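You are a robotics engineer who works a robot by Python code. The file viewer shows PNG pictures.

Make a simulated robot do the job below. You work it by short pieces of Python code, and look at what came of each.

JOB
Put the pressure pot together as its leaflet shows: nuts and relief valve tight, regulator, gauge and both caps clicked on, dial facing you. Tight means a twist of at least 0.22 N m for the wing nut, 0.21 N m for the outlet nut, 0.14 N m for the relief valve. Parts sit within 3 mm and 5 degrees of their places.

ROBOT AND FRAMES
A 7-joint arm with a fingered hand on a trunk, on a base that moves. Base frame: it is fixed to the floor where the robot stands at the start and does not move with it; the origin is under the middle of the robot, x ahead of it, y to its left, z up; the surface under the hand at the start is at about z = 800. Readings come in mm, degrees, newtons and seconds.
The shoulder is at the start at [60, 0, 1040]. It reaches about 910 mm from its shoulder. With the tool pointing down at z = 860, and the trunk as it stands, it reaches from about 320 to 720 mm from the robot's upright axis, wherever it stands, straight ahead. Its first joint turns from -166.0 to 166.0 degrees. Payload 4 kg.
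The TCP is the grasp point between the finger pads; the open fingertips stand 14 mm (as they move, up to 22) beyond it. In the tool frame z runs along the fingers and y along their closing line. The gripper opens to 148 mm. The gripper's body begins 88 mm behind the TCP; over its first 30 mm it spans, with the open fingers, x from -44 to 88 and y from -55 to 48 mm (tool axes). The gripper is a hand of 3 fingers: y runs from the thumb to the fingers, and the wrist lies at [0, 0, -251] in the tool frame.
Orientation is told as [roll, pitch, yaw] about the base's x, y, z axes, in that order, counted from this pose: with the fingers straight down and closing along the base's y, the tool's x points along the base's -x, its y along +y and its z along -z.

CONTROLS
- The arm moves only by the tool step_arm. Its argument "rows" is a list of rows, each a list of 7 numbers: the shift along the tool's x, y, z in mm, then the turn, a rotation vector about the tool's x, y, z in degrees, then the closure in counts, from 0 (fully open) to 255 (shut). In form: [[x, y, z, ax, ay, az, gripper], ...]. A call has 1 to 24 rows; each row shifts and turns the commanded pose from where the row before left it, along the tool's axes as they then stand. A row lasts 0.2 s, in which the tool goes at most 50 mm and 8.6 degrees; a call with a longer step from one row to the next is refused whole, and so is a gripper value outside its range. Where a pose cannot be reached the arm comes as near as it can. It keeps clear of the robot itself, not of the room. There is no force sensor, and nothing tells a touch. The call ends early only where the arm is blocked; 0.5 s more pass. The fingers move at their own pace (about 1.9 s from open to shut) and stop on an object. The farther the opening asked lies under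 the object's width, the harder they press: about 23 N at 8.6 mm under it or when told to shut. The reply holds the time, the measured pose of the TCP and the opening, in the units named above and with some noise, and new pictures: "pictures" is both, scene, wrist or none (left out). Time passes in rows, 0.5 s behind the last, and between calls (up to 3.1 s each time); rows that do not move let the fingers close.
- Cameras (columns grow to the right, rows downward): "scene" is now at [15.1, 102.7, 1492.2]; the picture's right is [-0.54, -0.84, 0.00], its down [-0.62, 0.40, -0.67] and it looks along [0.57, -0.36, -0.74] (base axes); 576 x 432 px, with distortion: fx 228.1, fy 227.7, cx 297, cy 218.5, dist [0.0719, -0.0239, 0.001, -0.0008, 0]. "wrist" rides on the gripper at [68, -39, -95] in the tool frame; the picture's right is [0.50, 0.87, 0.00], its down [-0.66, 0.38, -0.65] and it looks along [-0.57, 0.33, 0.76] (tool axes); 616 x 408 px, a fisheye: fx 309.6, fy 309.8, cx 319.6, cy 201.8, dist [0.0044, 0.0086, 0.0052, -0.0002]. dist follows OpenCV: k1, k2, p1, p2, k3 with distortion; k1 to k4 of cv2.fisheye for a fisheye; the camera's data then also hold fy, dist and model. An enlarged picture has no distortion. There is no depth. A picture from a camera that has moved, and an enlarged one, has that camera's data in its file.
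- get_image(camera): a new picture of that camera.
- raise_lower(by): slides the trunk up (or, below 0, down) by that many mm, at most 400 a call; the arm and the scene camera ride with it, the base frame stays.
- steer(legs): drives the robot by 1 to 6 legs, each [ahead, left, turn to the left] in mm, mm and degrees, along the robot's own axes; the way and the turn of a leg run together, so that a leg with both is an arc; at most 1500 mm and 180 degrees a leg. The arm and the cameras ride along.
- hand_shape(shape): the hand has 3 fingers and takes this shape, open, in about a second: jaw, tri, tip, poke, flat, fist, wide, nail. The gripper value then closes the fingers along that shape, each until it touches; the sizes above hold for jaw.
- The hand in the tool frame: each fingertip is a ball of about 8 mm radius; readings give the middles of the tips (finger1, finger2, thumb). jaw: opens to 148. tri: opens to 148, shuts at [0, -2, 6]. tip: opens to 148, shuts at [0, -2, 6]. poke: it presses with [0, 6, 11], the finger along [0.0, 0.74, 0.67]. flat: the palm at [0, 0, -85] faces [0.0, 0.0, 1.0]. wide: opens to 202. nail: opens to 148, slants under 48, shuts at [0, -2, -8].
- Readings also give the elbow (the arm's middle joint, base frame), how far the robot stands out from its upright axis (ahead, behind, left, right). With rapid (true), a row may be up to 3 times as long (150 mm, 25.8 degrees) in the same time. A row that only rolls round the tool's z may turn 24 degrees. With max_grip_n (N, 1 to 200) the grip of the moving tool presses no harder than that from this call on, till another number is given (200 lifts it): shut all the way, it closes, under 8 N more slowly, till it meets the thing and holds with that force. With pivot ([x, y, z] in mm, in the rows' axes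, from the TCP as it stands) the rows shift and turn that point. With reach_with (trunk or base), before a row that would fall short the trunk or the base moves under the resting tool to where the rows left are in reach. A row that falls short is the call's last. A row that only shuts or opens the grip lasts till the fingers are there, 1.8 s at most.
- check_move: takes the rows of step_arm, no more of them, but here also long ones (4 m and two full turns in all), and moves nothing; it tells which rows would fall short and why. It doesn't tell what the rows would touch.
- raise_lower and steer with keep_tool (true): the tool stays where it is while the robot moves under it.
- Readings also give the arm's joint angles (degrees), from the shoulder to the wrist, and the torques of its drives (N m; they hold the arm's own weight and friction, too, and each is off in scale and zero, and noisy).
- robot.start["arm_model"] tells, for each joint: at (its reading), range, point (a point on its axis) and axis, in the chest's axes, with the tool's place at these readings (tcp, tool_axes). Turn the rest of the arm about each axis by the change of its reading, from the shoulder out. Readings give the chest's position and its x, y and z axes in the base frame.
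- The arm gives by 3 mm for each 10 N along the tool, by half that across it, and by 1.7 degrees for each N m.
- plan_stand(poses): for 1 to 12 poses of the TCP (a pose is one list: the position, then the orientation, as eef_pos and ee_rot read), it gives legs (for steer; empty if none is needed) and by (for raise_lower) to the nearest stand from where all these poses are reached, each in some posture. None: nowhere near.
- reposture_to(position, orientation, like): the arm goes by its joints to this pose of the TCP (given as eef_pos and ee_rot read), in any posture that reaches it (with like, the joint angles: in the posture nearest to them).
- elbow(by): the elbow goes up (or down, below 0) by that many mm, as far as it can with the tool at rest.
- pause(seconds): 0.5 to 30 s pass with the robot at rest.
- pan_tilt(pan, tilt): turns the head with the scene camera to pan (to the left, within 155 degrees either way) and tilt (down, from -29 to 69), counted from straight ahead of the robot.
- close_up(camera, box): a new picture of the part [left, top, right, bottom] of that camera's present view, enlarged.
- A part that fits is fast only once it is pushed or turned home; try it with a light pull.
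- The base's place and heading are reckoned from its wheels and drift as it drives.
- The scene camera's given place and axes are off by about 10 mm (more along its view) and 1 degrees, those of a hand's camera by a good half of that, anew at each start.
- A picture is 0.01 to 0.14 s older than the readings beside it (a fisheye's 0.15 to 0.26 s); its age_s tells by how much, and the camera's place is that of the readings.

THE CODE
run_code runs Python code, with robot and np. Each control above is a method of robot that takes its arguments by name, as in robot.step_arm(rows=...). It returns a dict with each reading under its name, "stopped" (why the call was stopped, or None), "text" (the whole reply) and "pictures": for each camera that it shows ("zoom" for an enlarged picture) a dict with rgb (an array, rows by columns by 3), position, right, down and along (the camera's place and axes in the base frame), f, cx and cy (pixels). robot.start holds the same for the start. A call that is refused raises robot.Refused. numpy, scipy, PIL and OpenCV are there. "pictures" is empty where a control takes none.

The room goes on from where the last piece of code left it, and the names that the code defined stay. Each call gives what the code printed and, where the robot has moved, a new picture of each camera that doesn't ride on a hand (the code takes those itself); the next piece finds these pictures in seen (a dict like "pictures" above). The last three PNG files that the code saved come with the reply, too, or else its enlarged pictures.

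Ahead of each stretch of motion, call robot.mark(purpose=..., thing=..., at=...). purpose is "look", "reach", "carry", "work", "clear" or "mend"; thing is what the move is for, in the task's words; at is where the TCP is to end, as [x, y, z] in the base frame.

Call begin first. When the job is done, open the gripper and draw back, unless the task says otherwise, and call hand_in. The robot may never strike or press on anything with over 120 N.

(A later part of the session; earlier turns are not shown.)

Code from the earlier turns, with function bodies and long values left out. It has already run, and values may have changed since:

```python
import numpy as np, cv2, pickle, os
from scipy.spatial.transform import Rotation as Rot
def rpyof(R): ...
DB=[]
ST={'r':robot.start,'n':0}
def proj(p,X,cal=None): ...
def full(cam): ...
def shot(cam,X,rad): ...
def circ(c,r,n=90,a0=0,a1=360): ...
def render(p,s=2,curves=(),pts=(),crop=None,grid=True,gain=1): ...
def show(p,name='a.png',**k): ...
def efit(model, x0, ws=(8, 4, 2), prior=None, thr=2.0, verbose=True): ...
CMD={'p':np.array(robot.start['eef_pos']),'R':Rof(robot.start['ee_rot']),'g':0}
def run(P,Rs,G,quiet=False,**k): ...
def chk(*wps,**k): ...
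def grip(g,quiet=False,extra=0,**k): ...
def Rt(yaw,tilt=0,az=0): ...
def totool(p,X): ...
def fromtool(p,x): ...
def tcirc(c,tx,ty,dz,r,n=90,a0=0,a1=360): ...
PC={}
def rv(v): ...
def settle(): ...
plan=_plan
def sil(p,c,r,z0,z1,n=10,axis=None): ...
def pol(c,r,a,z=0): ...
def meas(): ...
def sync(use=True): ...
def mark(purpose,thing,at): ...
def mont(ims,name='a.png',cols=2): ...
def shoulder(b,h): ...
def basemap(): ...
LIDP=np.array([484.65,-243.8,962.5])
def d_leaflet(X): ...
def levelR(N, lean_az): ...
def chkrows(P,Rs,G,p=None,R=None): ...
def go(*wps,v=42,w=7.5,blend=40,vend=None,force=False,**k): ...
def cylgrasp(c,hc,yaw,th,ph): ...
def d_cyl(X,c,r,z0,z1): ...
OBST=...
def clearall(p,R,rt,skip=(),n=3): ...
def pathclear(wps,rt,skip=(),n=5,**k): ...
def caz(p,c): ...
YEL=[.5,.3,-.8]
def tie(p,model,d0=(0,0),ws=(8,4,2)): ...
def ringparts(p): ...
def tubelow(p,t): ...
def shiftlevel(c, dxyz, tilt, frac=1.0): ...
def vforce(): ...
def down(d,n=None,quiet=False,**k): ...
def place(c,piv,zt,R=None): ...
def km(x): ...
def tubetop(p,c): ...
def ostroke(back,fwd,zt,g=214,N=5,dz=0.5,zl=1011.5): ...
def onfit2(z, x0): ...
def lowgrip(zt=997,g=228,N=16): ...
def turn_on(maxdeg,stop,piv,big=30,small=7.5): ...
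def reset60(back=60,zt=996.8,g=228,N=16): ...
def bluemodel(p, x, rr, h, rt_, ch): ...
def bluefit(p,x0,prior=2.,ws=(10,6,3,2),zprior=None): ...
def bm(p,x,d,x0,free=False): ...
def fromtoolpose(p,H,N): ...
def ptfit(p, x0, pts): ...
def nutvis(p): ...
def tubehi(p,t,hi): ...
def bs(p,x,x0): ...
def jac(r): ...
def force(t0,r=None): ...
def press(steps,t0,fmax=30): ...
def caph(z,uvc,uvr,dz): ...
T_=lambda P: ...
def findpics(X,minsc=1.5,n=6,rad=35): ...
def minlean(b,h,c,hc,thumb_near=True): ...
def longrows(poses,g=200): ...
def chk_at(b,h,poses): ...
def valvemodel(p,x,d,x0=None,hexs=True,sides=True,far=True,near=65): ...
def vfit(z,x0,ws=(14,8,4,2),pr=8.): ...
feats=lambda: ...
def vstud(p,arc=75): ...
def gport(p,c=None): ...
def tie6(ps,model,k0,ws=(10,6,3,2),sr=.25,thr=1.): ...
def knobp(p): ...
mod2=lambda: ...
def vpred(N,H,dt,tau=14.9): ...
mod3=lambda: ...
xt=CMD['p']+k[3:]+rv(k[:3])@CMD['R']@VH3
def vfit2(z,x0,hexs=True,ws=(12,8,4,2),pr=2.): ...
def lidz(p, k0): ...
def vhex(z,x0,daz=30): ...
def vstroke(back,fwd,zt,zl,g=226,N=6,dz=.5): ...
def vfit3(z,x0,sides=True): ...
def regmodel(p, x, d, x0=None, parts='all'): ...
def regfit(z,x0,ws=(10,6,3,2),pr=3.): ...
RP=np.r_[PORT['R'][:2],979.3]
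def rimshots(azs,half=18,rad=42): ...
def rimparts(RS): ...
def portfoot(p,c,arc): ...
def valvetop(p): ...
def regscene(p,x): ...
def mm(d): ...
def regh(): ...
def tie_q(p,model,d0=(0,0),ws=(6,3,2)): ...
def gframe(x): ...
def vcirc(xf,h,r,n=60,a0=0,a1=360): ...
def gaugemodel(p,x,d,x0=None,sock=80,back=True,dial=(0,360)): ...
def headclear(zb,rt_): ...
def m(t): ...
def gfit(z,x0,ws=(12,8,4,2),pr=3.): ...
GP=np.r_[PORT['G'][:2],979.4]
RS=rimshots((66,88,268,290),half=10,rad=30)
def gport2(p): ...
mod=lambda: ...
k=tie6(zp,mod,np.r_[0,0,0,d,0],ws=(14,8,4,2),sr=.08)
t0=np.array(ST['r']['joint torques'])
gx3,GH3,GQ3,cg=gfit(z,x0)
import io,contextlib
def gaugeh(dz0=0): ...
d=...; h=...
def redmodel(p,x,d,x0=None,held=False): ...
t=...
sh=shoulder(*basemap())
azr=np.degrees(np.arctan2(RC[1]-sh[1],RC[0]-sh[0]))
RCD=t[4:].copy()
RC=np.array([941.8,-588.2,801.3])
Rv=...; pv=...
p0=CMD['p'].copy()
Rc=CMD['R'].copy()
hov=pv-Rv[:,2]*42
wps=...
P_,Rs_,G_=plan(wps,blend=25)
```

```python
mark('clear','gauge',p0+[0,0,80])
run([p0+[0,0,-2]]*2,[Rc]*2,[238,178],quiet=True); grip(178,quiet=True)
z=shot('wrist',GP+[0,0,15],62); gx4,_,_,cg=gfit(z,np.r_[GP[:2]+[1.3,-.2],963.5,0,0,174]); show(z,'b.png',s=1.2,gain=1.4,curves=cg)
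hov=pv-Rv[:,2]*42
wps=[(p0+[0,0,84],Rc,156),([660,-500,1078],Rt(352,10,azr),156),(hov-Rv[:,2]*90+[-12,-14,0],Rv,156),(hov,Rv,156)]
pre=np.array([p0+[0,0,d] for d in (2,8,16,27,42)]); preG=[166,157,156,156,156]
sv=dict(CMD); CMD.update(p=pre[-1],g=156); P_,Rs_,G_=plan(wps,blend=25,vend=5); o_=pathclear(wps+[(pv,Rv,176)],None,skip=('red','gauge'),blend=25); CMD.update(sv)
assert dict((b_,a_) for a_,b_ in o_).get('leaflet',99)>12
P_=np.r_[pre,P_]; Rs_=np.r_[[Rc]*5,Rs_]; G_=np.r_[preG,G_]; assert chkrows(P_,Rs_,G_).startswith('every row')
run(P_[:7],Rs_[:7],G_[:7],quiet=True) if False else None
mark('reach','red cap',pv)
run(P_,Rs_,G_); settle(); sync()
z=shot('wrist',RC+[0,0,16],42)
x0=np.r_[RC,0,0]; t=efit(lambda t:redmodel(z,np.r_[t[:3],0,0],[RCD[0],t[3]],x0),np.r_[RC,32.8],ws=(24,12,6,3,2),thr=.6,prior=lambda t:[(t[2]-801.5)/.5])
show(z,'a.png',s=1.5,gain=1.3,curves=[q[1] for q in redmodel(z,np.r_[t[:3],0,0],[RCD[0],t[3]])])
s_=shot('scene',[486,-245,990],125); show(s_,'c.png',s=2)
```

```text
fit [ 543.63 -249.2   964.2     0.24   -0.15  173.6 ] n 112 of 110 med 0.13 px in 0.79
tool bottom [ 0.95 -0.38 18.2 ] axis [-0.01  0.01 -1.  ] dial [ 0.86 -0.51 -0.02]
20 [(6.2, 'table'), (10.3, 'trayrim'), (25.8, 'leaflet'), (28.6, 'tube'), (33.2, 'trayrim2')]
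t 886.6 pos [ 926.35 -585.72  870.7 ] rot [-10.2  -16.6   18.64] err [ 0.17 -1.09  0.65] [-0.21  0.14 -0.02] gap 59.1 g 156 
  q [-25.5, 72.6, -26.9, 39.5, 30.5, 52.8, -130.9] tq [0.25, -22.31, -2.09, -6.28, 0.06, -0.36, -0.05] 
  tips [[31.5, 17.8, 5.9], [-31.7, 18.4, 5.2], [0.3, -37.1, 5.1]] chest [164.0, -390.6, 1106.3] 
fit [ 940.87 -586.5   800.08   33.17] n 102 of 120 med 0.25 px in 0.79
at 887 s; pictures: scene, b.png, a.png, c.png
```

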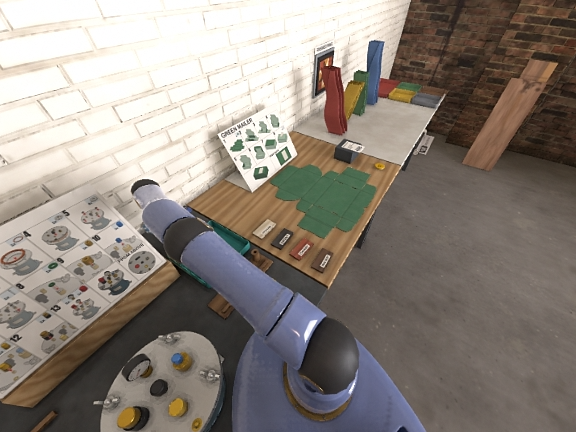

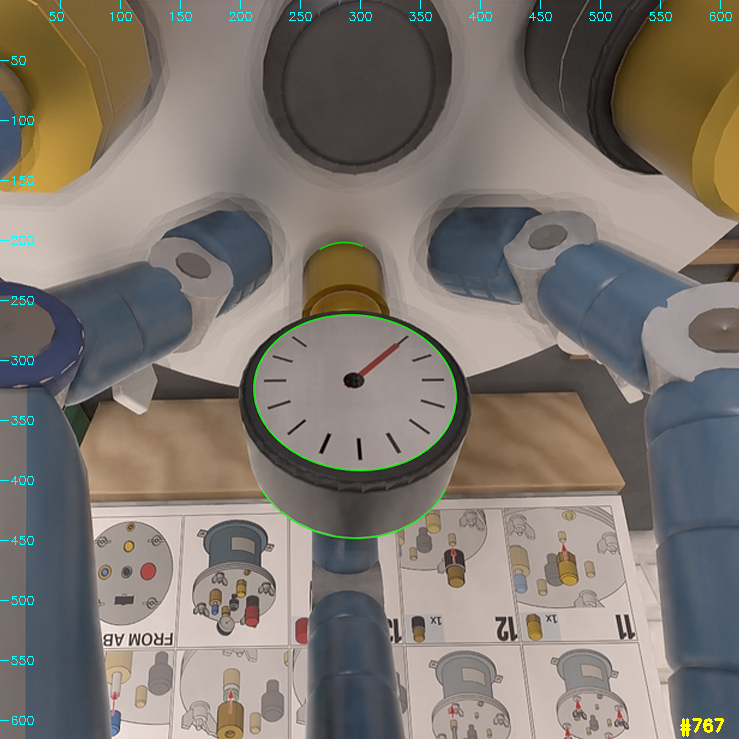

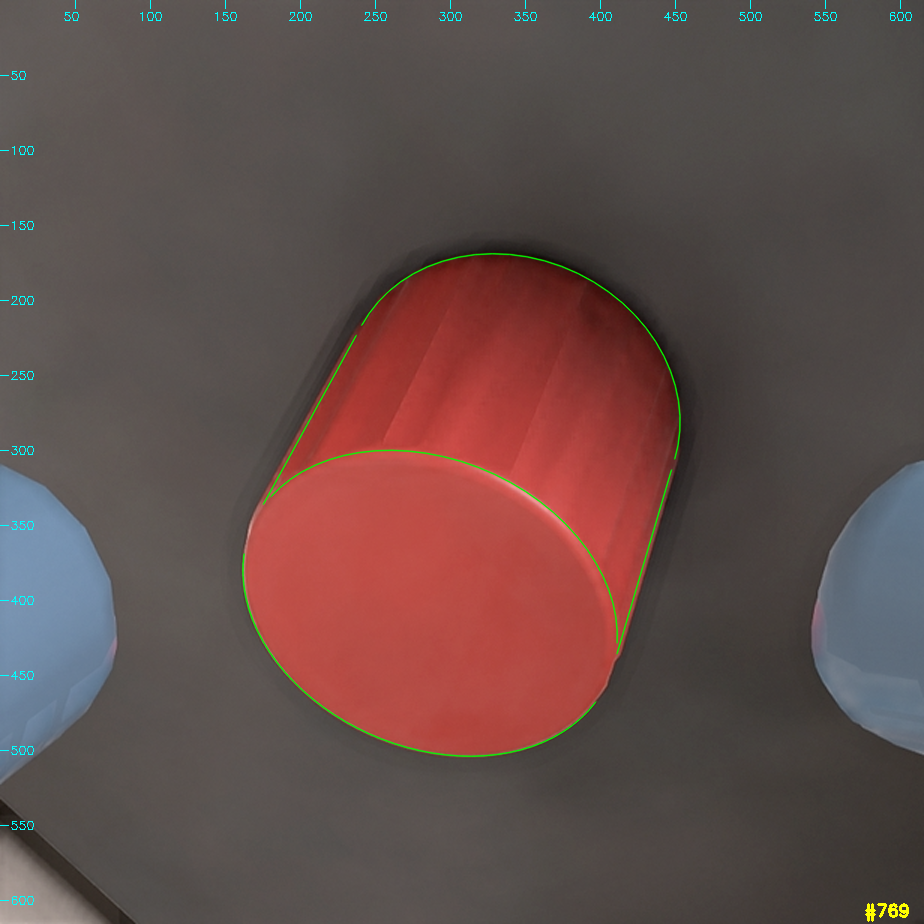

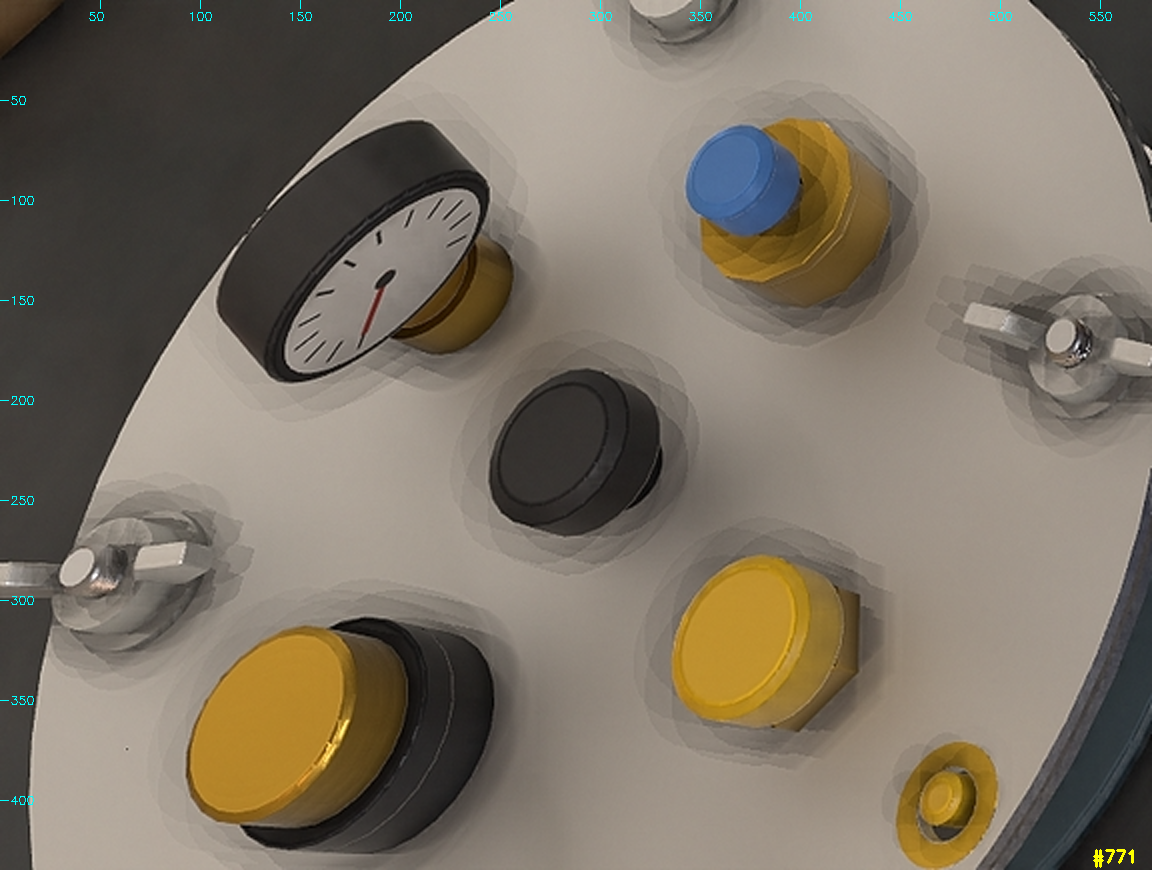

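```python
RC=np.array([940.6,-586.8,800.8]); RCD=np.array([18.15,33.1])
pv=RC+[0,0,23.6]-Rv@[-.9,-.7,6]
go((pv-Rv[:,2]*14,Rv,164),(pv,Rv,172),blend=6,v=12,vend=3,quiet=True)
grip(210,max_grip_n=9); settle()
z=shot('wrist',RC+[0,0,16],42)
def redfit(z,x0,ws=(14,8,4,2),pr=8.):
    x=efit(lambda x:redmodel(z,x,RCD,x0,held=True),x0,ws=ws,thr=.6,prior=lambda x:(x[3:]-x0[3:])/pr)
    H=totool(z,x[:3]); N=(rv([x[3],x[4],0])@[0,0,1.])@z['TR']; print('tool bottom',H,'axis',np.round(N,3),'angle %.1f'%np.degrees(np.arccos(-N[2])),'centre at grip',H+N*(6-H[2])/N[2]); return x,H,N
xq,QH,QN=redfit(z,np.r_[RC,0,0]); TQ=ST['r']['t'] if 't' in ST['r'] else None
show(z,'a.png',s=1.5,gain=1.3,curves=[q[1] for q in redmodel(z,xq,RCD,held=True)])
```

```text
t 889.7 pos [ 938.87 -587.88  831.9 ] rot [-10.2  -16.6   18.64] err [ 1.23 -1.91  2.22] [-0.21  0.14 -0.02] gap 35.5 g 210 
  q [-23.0, 81.3, -26.6, 27.6, 29.8, 54.7, -127.6] tq [0.09, -22.13, -1.83, -6.32, -0.03, -0.35, -0.02] 
  tips [[20.5, 11.5, 5.1], [-20.7, 11.8, 4.3], [0.1, -23.9, 5.2]] chest [164.0, -390.6, 1106.2] 
fit [ 941.61 -586.33  800.77   -0.7    -3.98] n 90 of 88 med 0.21 px in 0.84
tool bottom [ 4.87  3.42 28.57] axis [-0.23 -0.14 -0.96] angle 15.5 centre at grip [-0.49  0.23  6.  ]
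at 890 s; pictures: scene, a.png
```

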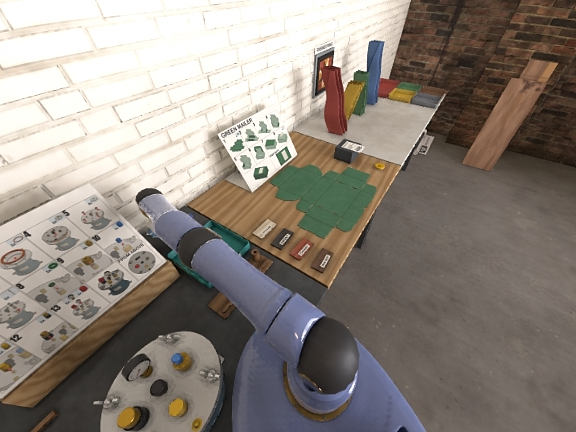

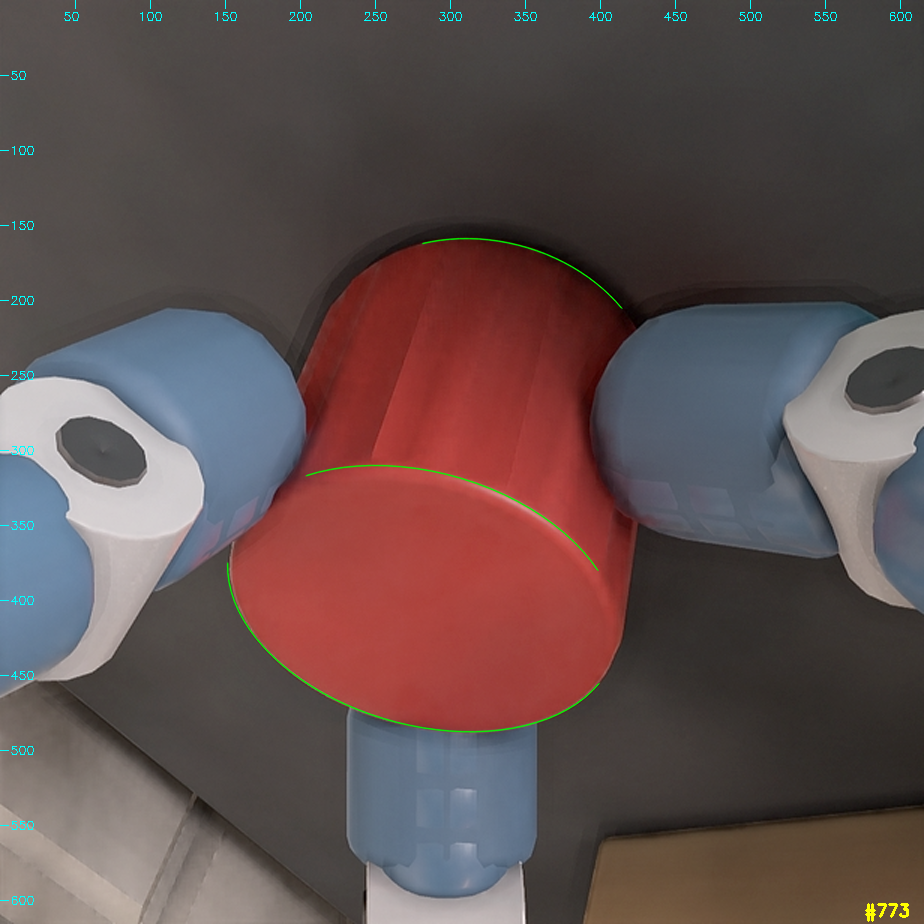

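```python
def creep(N,H,ang):
    th=np.arccos(-N[2]); ax=np.cross(N,[0,0,-1.]); ax/=np.linalg.norm(ax); Q=Rot.from_rotvec(ax*(th-np.radians(ang))).as_matrix(); L=(6-H[2])/N[2]; g=H+L*N; N2=Q@N; return N2,g-L*N2
N2,H2=creep(QN,QH,10.5); RT=np.r_[RP[:2],1014.6]; OBST.pop('red')
RQ=levelR(N2,133); hov=RT+[1.5,-.6,11]-RQ@H2; p0=CMD['p'].copy(); print(rpyof(RQ),hov)
wps=[(p0+[-12,0,45],levelR(QN,167),210),([820,-580,980],levelR(QN,165),210),([680,-470,1085],levelR(N2,152),210),(hov+[22,-26,42],RQ,210),(hov+[0,0,16],RQ,210),(hov,RQ,210)]
o_=pathclear(wps,25,skip=('table',),blend=45,v=38)
P_,Rs_,G_=plan(wps,blend=45,v=38); B_=np.array([a_+b_@H2 for a_,b_ in zip(P_,Rs_)])
print({k_:round(float(np.min(d_cyl(B_,OBST[k_][0],OBST[k_][1]+18.2,*OBST[k_][2:]))),1) for k_ in ('gauge','tube','trayrim')},float(np.min(d_leaflet(B_))-18), chkrows(P_,Rs_,G_))
print(sorted((round(v,1),k_) for k_,v in clearall(hov-[0,0,34],RQ,31,skip=('reg2',)).items())[:4])
assert o_[0][0]>8 or o_[0][1] in ('trayrim','table')
mark('carry','red cap',hov-[0,0,32])
go(*wps,blend=45,v=38,vend=3); settle(); sync()
z=shot('wrist',RT+[0,0,8],52); s2=shot('scene',RT+[0,0,5],48)
xq,QH2,QN2=redfit(z,fromtoolpose(z,H2,N2),ws=(24,14,8,4,2))
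mont([render(z,s=1.4,gain=1.3,curves=[q[1] for q in redmodel(z,xq,RCD,held=True)]+[circ([*RP[:2],962.6],16.85),circ([*RP[:2],992.6],16.85)]),render(s2,s=1.7,curves=[circ(xq[:3],18.15),circ([*RP[:2],962.6],16.85)])],'a.png')
```

```text
[ -5.41  -9.01 -15.81] [ 489.66 -191.77 1054.86]
22 [(20.3, 'trayrim'), (22.6, 'reg2'), (26.3, 'leaflet'), (27.9, 'table'), (39.4, 'gauge')]
{'gauge': 29.0, 'tube': 59.9, 'trayrim': 46.8} 57.480724034329654 every row is in reach
[(9.9, 'knob'), (12.1, 'reg'), (21.5, 'wnC'), (24.5, 'wnB')]
t 895.3 pos [ 491.03 -192.25 1055.1 ] rot [ -5.4   -9.   -15.96] err [ 1.38 -0.48  0.24] [ 0.02  0.01 -0.15] gap 35.9 g 210 
  q [-105.7, 5.1, -30.2, 116.9, -9.2, 59.6, -23.1] tq [0.45, -7.51, -0.11, -6.46, -0.17, 0.16, -0.02] 
  tips [[20.5, 11.5, 5.1], [-21.4, 10.5, 4.2], [0.3, -25.1, 4.9]] chest [163.9, -390.7, 1106.0] 
fit [ 490.48 -192.   1026.11    3.1     2.4 ] n 88 of 88 med 0.21 px in 0.82
tool bottom [ 3.92  2.66 28.36] axis [-0.21 -0.13 -0.97] angle 14.4 centre at grip [-0.95 -0.4   6.  ]
montage scaled 0.9448416751787538
at 896 s; pictures: scene, a.png
```

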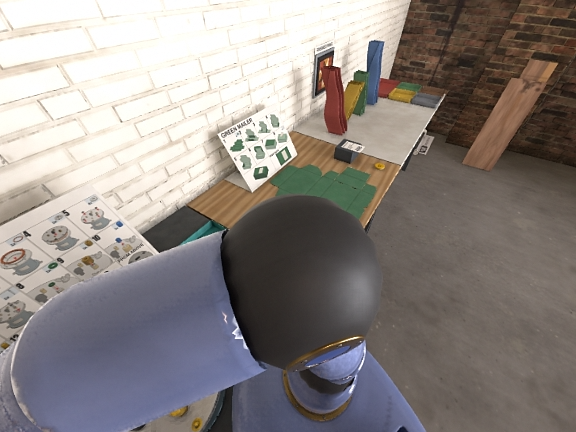

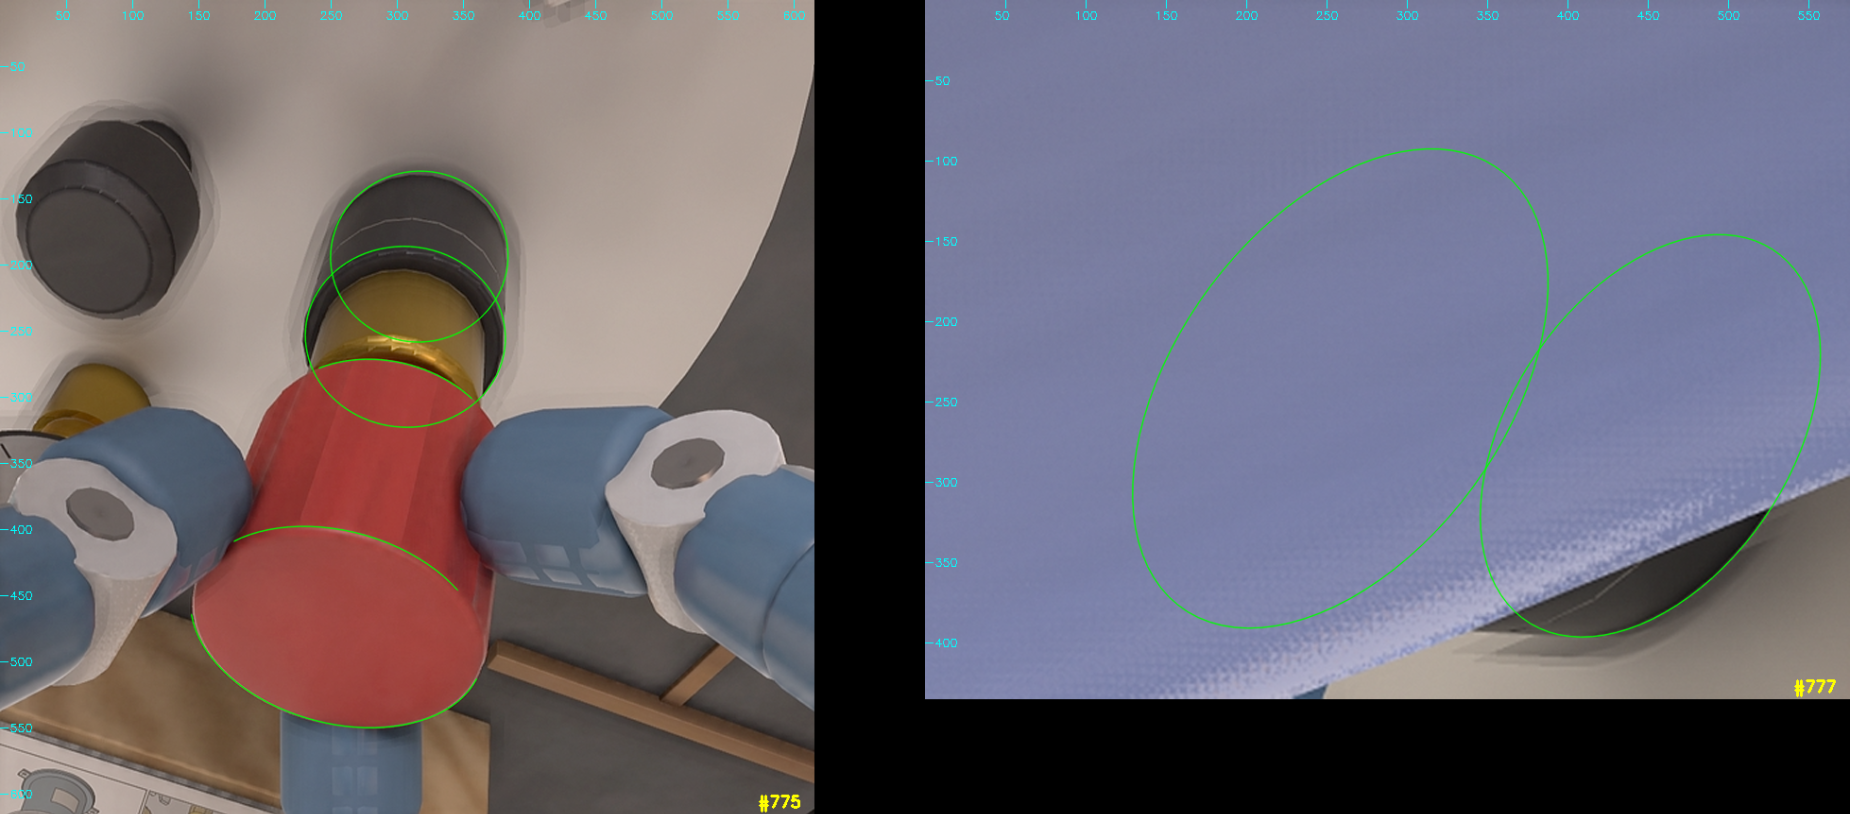

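```python
zr=shot('wrist',np.r_[RP[:2],995],32); RS=rimshots((70,100,130,215,260),half=12,rad=34)
def regfixed(p):
    c=np.r_[RP[:2],962.6]; a=caz(p,c); T=lambda dz,r,w_:circ(c+[0,0,dz],r,24,a-w_,a+w_)
    return [(p,T(0,16.85,80),0),(p,T(18.1,16.85,55),0),(p,T(30,13.85,65),0,YEL),(p,T(50.3,13.85,45),0)]+[(p,s_,0) for s_ in sil(p,c,16.85,966,990,8)]
d=tie(zr,lambda:regfixed(zr),d0=(-1,0),ws=(14,8,4,2))
mod=lambda:regfixed(zr)+rimparts(RS)
k=tie6(zr,mod,np.r_[0,0,0,d,-.5],ws=(12,8,4,2),sr=.08)
xt=CMD['p']+k[3:]+rv(k[:3])@CMD['R']@QH2; print('bottom - regulator top',xt-RT,'tilt',xq[3:]+k[:2])
mont([render(zr,s=1,gain=1.4,curves=[q[1] for q in regfixed(zr)]+[circ(xt,18.15)])]+[render(p_,s=1,curves=[circ(LIDP,110.19,30,a0,a1)]) for p_,a0,a1 in RS],'a.png',3)
```

```text
Traceback (most recent call last):
  File "code408", line 1, in <module>
    zr=shot('wrist',np.r_[RP[:2],995],32); RS=rimshots((70,100,130,215,260),half=12,rad=34)
                                              ~~~~~~~~^^^^^^^^^^^^^^^^^^^^^^^^^^^^^^^^^^^^^
  File "code388", line 2, in rimshots
    return [(shot('wrist',pol(LIDP,110,a_),rad),a_-half,a_+half) for a_ in azs]
             ~~~~^^^^^^^^^^^^^^^^^^^^^^^^^^^^^^
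Refused: -49 is not a number from 0 to 408
at 896 s; pictures: 1881_zoom.png, 1882_zoom.png, 1883_zoom.png
```

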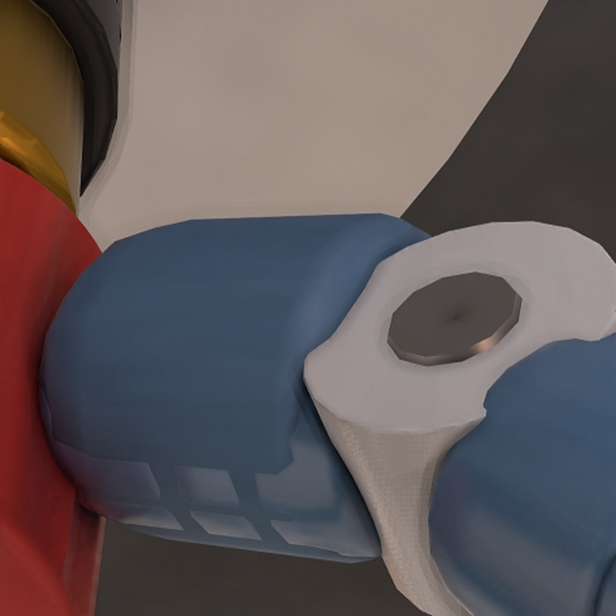

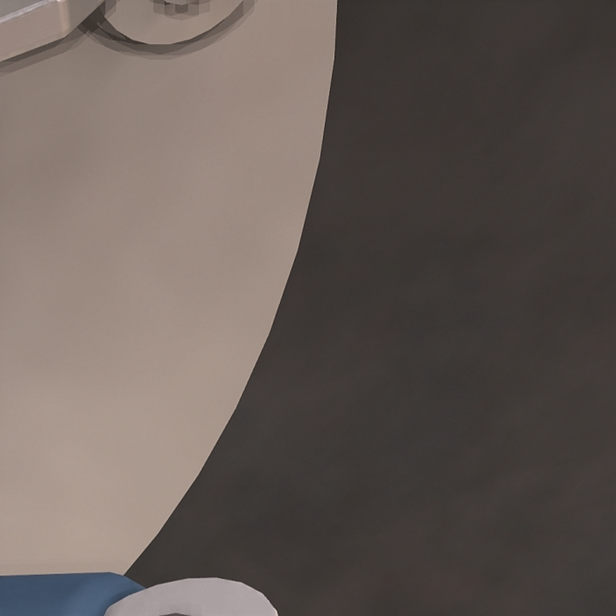

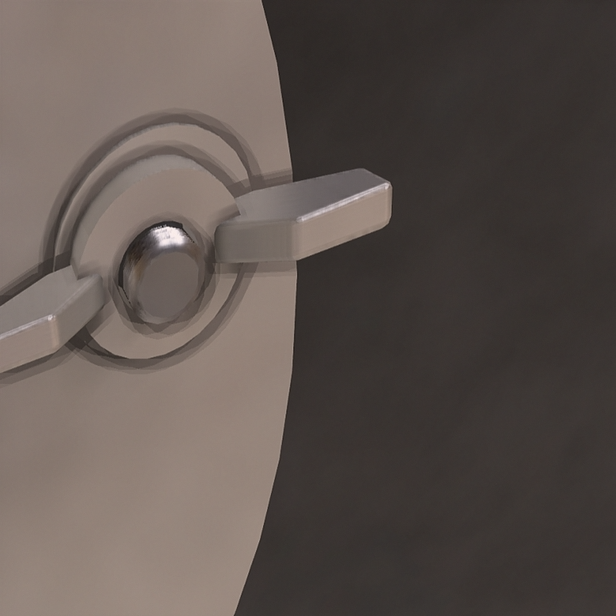

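```python
w=full('wrist'); show(w,'b.png',s=1.8,curves=[circ(LIDP,110.19)])
print([(a_,np.round(proj(w,pol(LIDP,110,a_))[0])) for a_ in range(230,330,15)])
zr=shot('wrist',np.r_[RP[:2],995],32); RS=rimshots((98,116),half=9,rad=30)+rimshots((262,288),half=9,rad=30)
def regfixed(p):
    c=np.r_[RP[:2],962.6]; a=caz(p,c); T=lambda dz,r,w_:circ(c+[0,0,dz],r,24,a-w_,a+w_)
    return [(p,T(0,16.85,80),0),(p,T(18.1,16.85,55),0),(p,T(30,13.85,65),0,YEL),(p,T(50.3,13.85,45),0)]+[(p,s_,0) for s_ in sil(p,c,16.85,966,990,8)]
d=tie(zr,lambda:regfixed(zr),d0=(-1,0),ws=(14,8,4,2))
mod=lambda:regfixed(zr)+rimparts(RS)
k=tie6(zr,mod,np.r_[0,0,0,d,-.5],ws=(12,8,4,2),sr=.08)
xt=CMD['p']+k[3:]+rv(k[:3])@CMD['R']@QH2; print('bottom - regulator top',xt-RT,'tilt',xq[3:]+k[:2])
mont([render(zr,s=1,gain=1.4,curves=[q[1] for q in regfixed(zr)]+[circ(xt,18.15)])]+[render(p_,s=1,curves=[circ(LIDP,110.19,30,a0,a1)]) for p_,a0,a1 in RS],'a.png',3)
```

```text
[(230, array([157., -68.])), (245, array([136., -30.])), (260, array([127.,  10.])), (275, array([128.,  48.])), (290, array([138.,  83.])), (305, array([155., 114.])), (320, array([178., 141.]))]
fit [-0.81  0.07] n 98 of 112 med 0.59 px in 0.56
fit [-0.02 -0.11 -0.41 -0.7   0.19 -0.55] n 211 of 232 med 0.34 px in 0.79
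bottom - regulator top [ 0.4   0.06 10.97] tilt [3.09 2.29]
at 896 s; pictures: b.png, a.png
```

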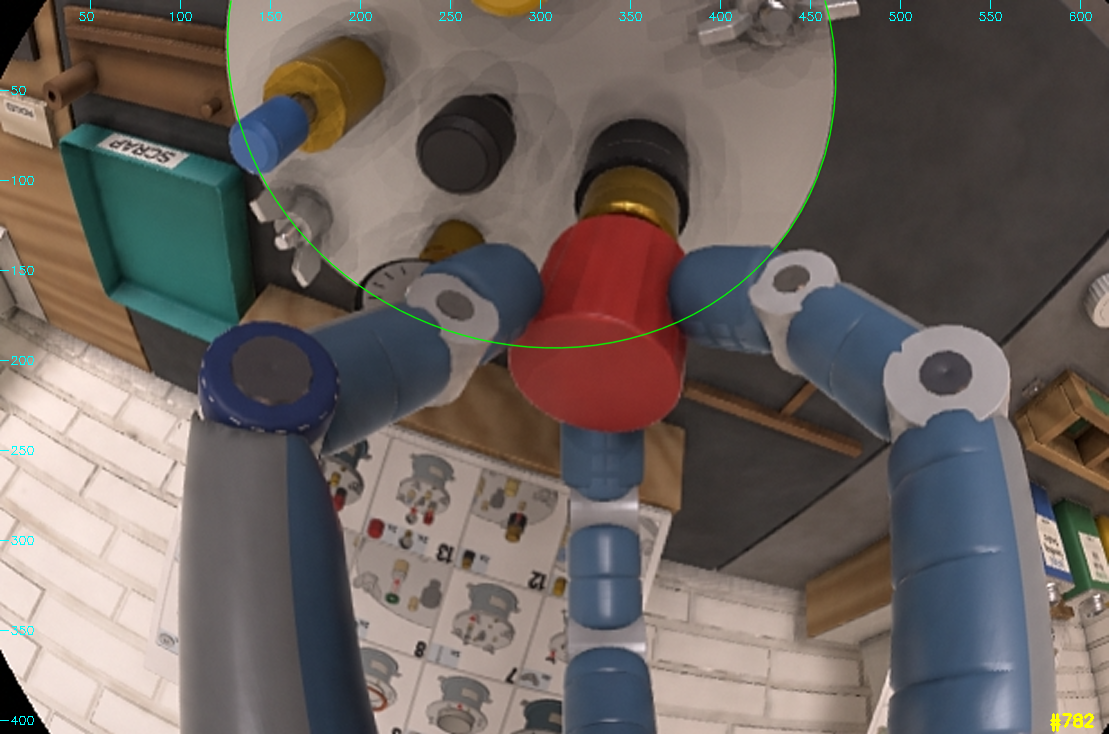

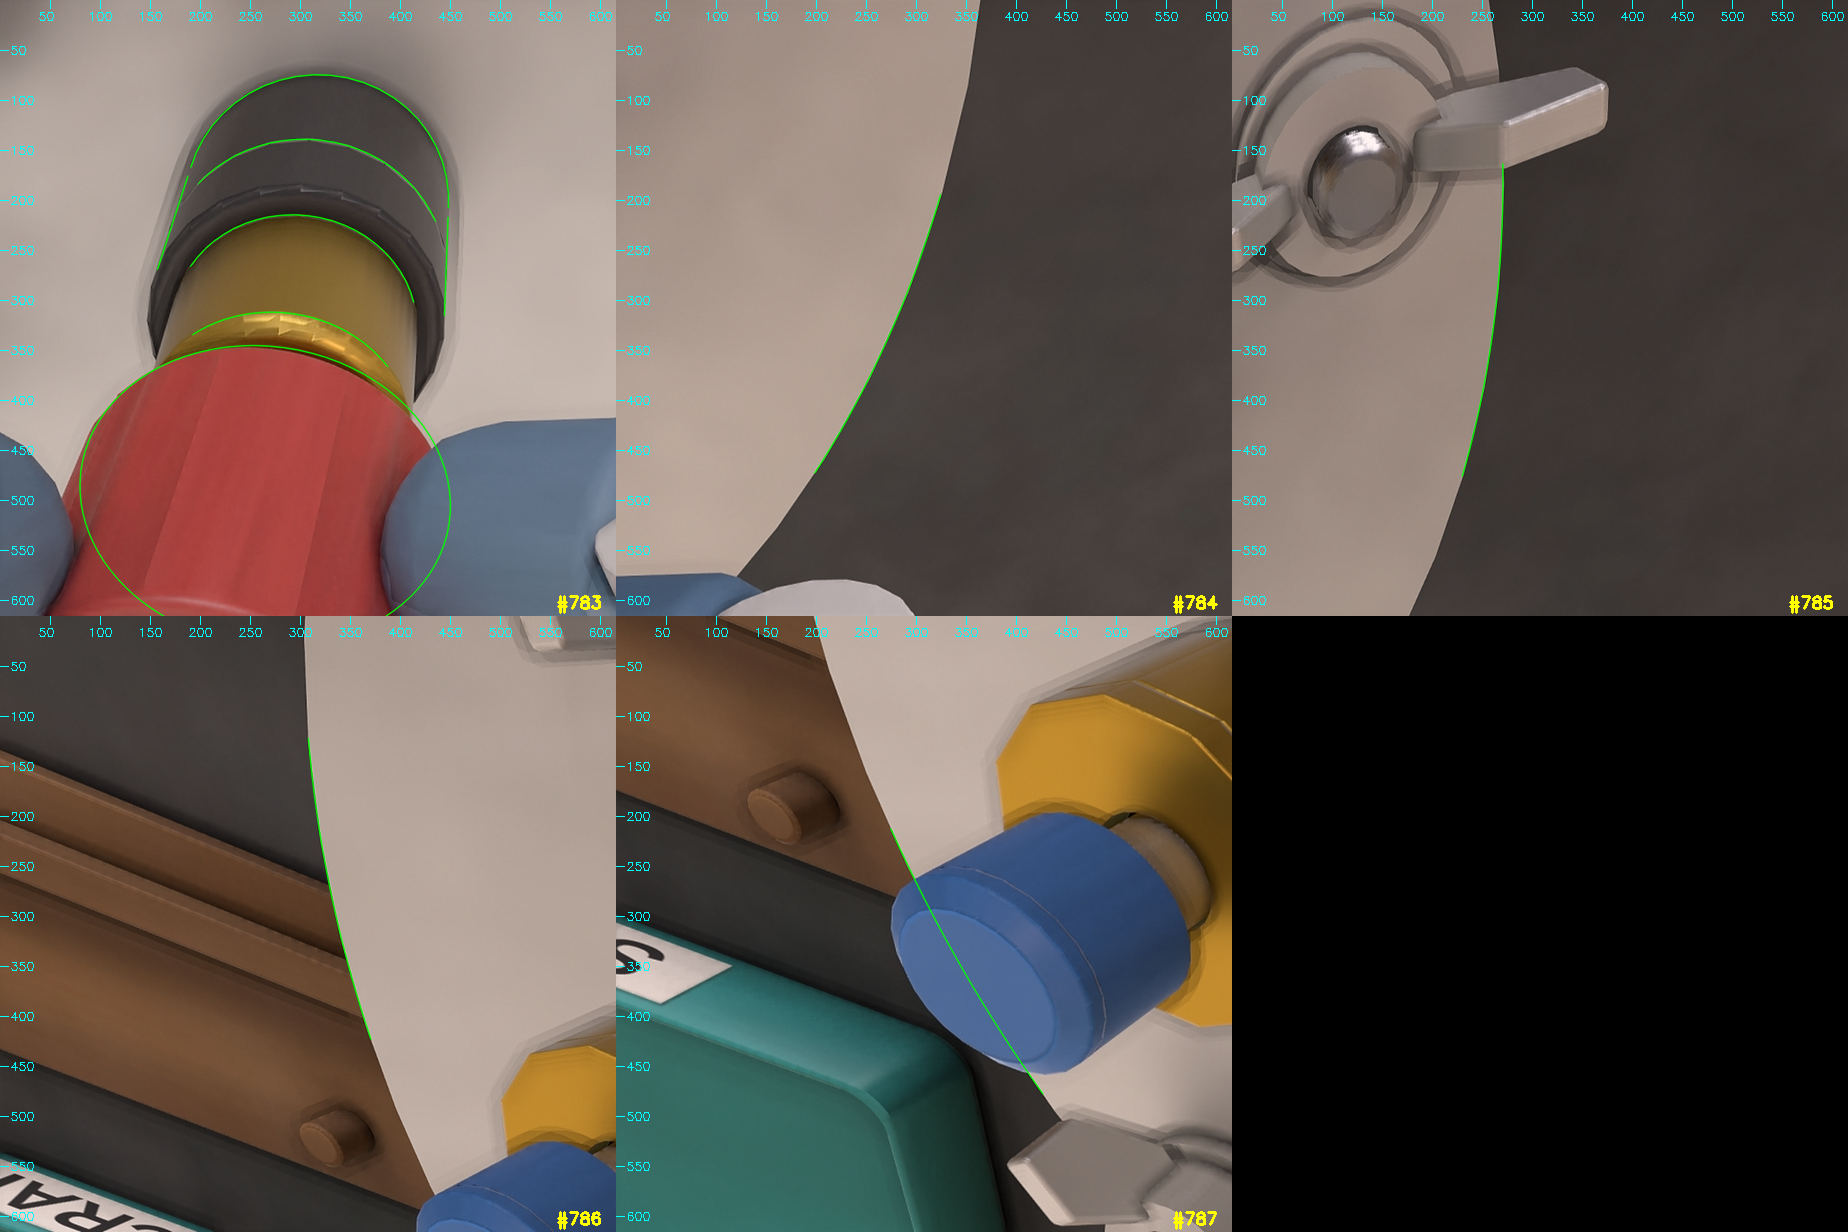

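```python
ZH=CMD['p'][2]; c=CMD['p']+CMD['R']@QH2; pA,RA=CMD['p'].copy(),CMD['R'].copy()
pm,Rm=shiftlevel(c,np.array([-.2,0,0]),(3.09,2.29),.5); p1,R1=shiftlevel(c,np.array([-.4,-.05,0]),(3.09,2.29),.95)
run(np.array([pm+[0,0,-2.5],p1+[0,0,-5.5],p1+[0,0,-8]]),[Rm,R1,R1],[210]*3,quiet=True); t0=np.array(ST['r']['joint torques'])
run(np.array([p1+[0,0,-d] for d in (10,11.8,13.6,16,19,22.5)]),[R1]*6,[210]*6,quiet=True); F=force(t0); print(F)
if F[2]<4: press([3.5,2.5,2,2],t0,3)
z=shot('wrist',RT+[0,0,-14],52); print(p1[2]-CMD['p'][2])
xq,QH3,QN3=redfit(z,fromtoolpose(z,QH2,QN2)); show(z,'a.png',s=1.4,gain=1.3,curves=[q[1] for q in redmodel(z,xq,RCD,held=True)])
```

```text
[ 0.19 -0.06 -0.32  0.04]
z 1028.8 F [ 0.1 -0.1 -0. ] err [ 0.8  1.1 -1. ] [[19.9, 10.8, 4.6], [-21.4, 10.5, 4.2], [0.3, -25.1, 4.9]]
z 1026.3 F [ 0.1 -0.1 -0.3] err [ 0.7  0.6 -0.1] [[19.9, 10.8, 4.6], [-21.4, 10.5, 4.2], [0.3, -25.1, 4.9]]
z 1024.3 F [ 0.1 -0.  -0.3] err [0.7 0.  0.2] [[19.9, 10.8, 4.6], [-21.4, 10.5, 4.2], [0.3, -25.1, 4.9]]
z 1022.3 F [ 0.7 -0.1 -0.3] err [0.6 0.2 0.5] [[20.6, 10.1, 5.3], [-21.4, 10.5, 4.2], [0.3, -25.1, 4.9]]
32.5
fit [ 490.36 -192.37  993.51   -0.4    -0.55] n 90 of 88 med 0.21 px in 0.90
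tool bottom [ 3.59  2.46 28.57] axis [-0.2  -0.13 -0.97] angle 13.5 centre at grip [-0.94 -0.49  6.  ]
at 901 s; pictures: scene, a.png
```

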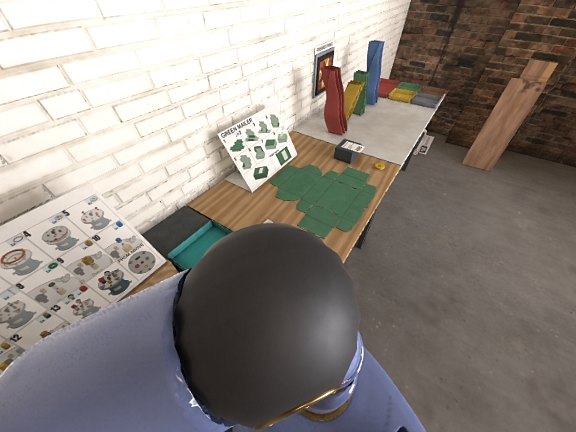

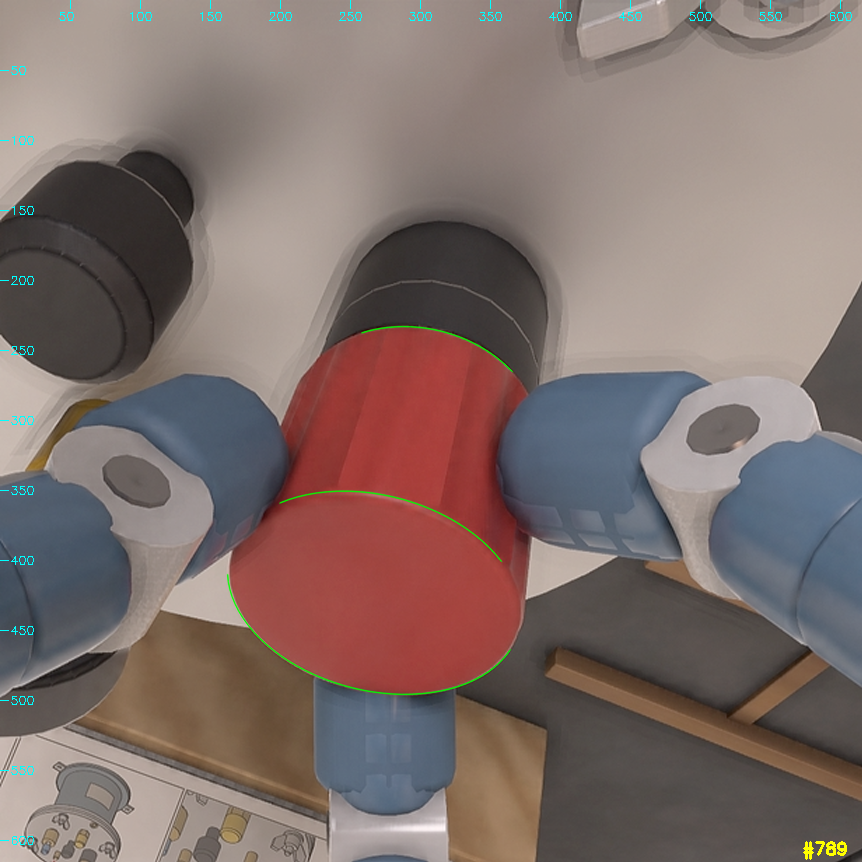

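```python
mark('work','red cap',CMD['p']+[0,0,-3])
def redh(dz):
    with contextlib.redirect_stdout(io.StringIO()):
        zr=shot('wrist',np.r_[RP[:2],985],30); key=(zr['cam'],zr['n']); c=np.r_[RP[:2],962.6]; a=caz(zr,c)
        def m(d): PC[key]=np.r_[0,-.1,-.4,d[0],d[1],dz]; return [(zr,circ(c,16.85,30,a-80,a+80),0),(zr,circ(c+[0,0,18.1],16.85,24,a-55,a+55),0)]
        d=efit(m,[-.7,.2],ws=(22,12,6,2)); m(d)
        h=efit(lambda h:[(zr,circ([RP[0],RP[1],h[0]],18.15,24,a-35,a+35),0,[1,-.5,-.5])],[993.5],ws=(20,10,4,2))[0]
    return round(h,2),zr
print(redh(-.3)[0])
for d in (2,2,2,2,2):
    down(d,quiet=True,max_grip_n=20) if CMD['g']>=225 else run([CMD['p']+[0,0,-d]],[CMD['R']],[226],quiet=True,max_grip_n=20)
    F=force(t0); h,zr=redh(-.3+.3*max(F[2],0))
    print('z %.1f'%CMD['p'][2],'F',np.round(F[:3],1),'err',np.round(meas()[0]-CMD['p'],1),'rim',h,ST['r']['fingertips'])
    if F[2]>16: break
show(zr,'a.png',s=1.4,gain=1.4,curves=[circ([*RP[:2],h],18.15),circ([*RP[:2],980.7],16.85)])
```

```text
994.25
z 1020.3 F [ 0.6 -0.3  3.1] err [-0.1  0.5  2.4] rim 993.62 [[18.6, 10.2, 4.6], [-20.2, 10.8, 4.4], [-0.2, -24.7, 5.2]]
z 1018.3 F [-0.  -0.3  9.5] err [-0.4  1.6  3.5] rim 993.76 [[18.6, 10.2, 4.6], [-20.2, 10.8, 4.4], [-0.2, -24.7, 5.2]]
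z 1016.3 F [ 1.7 -0.9  9.6] err [ 1.  -0.3  4.5] rim 993.1 [[17.7, 10.0, 3.3], [-20.5, 10.2, 4.9], [-0.2, -24.7, 5.2]]
z 1014.3 F [ 0.6 -1.  16.1] err [ 1.  -0.3  6.2] rim 993.13 [[17.7, 10.0, 3.3], [-20.5, 10.2, 4.9], [-0.2, -24.7, 5.2]]
at 903 s; pictures: scene, a.png
```

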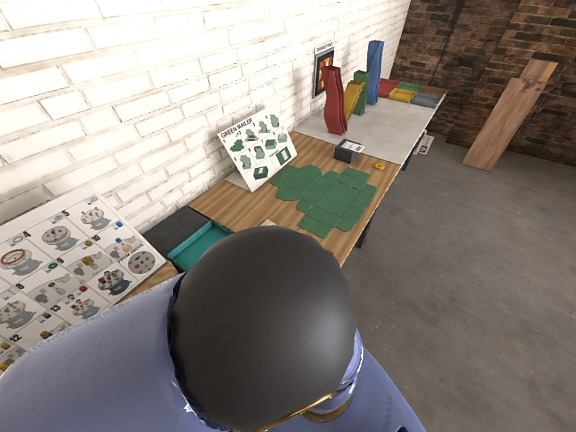

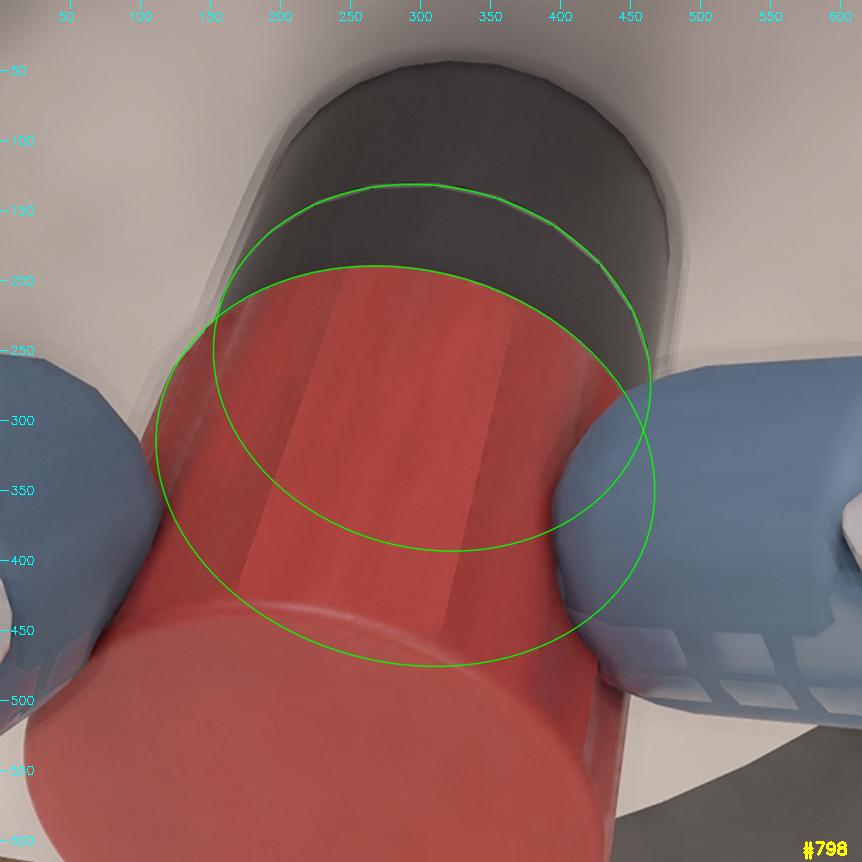

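```python
for d in (-6,-2,-1.5):
    down(d,quiet=True); F=force(t0); h,zr=redh(-.3+.3*F[2])
    print('z %.1f'%CMD['p'][2],'F',np.round(F[:3],1),'err',np.round(meas()[0]-CMD['p'],1),'rim',h,ST['r']['fingertips'])
    if F[2]<-5: break
show(zr,'a.png',s=1.2,gain=1.4,curves=[circ([*RP[:2],h],18.15)])
```

```text
z 1020.3 F [1.8 0.4 2.5] err [1.9 0.3 0.8] rim 993.49 [[18.8, 9.4, 3.4], [-20.5, 10.2, 4.9], [-0.2, -24.7, 5.2]]
z 1022.3 F [ 1.2  0.6 -5.4] err [ 2.1  0.3 -0.7] rim 993.22 [[18.8, 9.4, 3.4], [-19.1, 10.9, 4.1], [-0.2, -24.7, 5.2]]
at 903 s; pictures: scene, a.png
```

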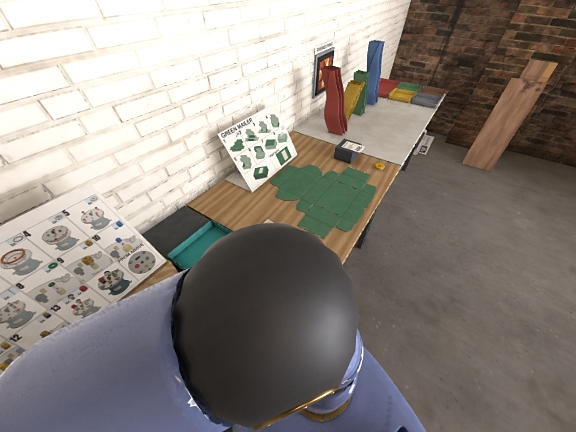

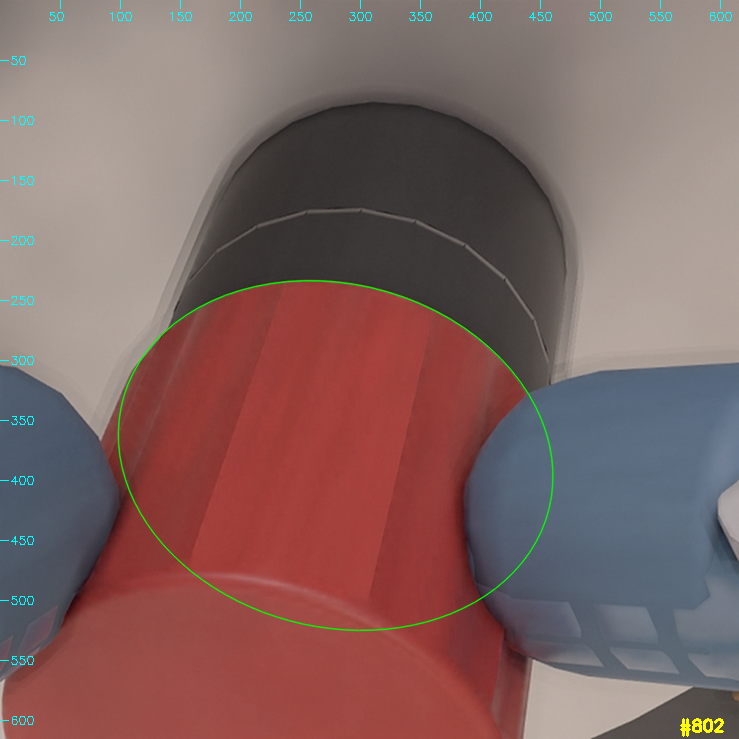

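```python
OBST['red']=(RP[:2],18.3,992,1026.5)
p0=CMD['p'].copy(); Rc=CMD['R'].copy(); END=np.array([560,-520,1130.])
mark('clear','red cap',END)
run([p0+[0,0,-1.3]]*2,[Rc]*2,[226,168],quiet=True); grip(168,quiet=True,max_grip_n=200)
wps=[(p0-Rc[:,2]*30+[0,0,8],Rc,160),(p0+[-6,8,85],Rc,140),([560,-350,1135],Rt(325),60),(END,Rt(305),0)]
o_=pathclear(wps,None,blend=30,v=34); print(chk(*wps,blend=30,v=34))
assert o_[0][0]>3
go(*wps,blend=30,v=34); settle()
a=full('scene'); show(a,'a.png',s=2.2)
a2=shot('scene',[486,-245,985],135); show(a2,'b.png',s=2.6)
show(full('wrist'),'c.png',s=2)
```

```text
15 [(9.1, 'red'), (16.5, 'reg2'), (28.5, 'knob'), (28.9, 'reg'), (31.2, 'wnC')]
15 rows: every row is in reach
fingertips at the last pose, as now bent (base frame): [[556.0, -491.0, 1126.0], [587.0, -537.0, 1125.0], [531.0, -542.0, 1125.0]]
None
t 908.5 pos [ 559.28 -518.61 1132.2 ] rot [  0.2    0.2  -55.06] err [-0.72  1.39  2.2 ] [ 0.28 -0.05 -0.06] gap 140.0 g 0 
  q [-77.1, 0.8, -64.0, 106.7, 0.9, 73.1, -51.9] tq [0.55, -2.88, -0.28, -6.53, -0.03, -0.02, -0.04] 
  tips [[71.0, 40.8, 5.0], [-70.8, 41.0, 5.7], [-0.3, -79.4, 5.9]] chest [164.4, -390.8, 1105.4]
at 909 s; pictures: scene, a.png, b.png, c.png
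```

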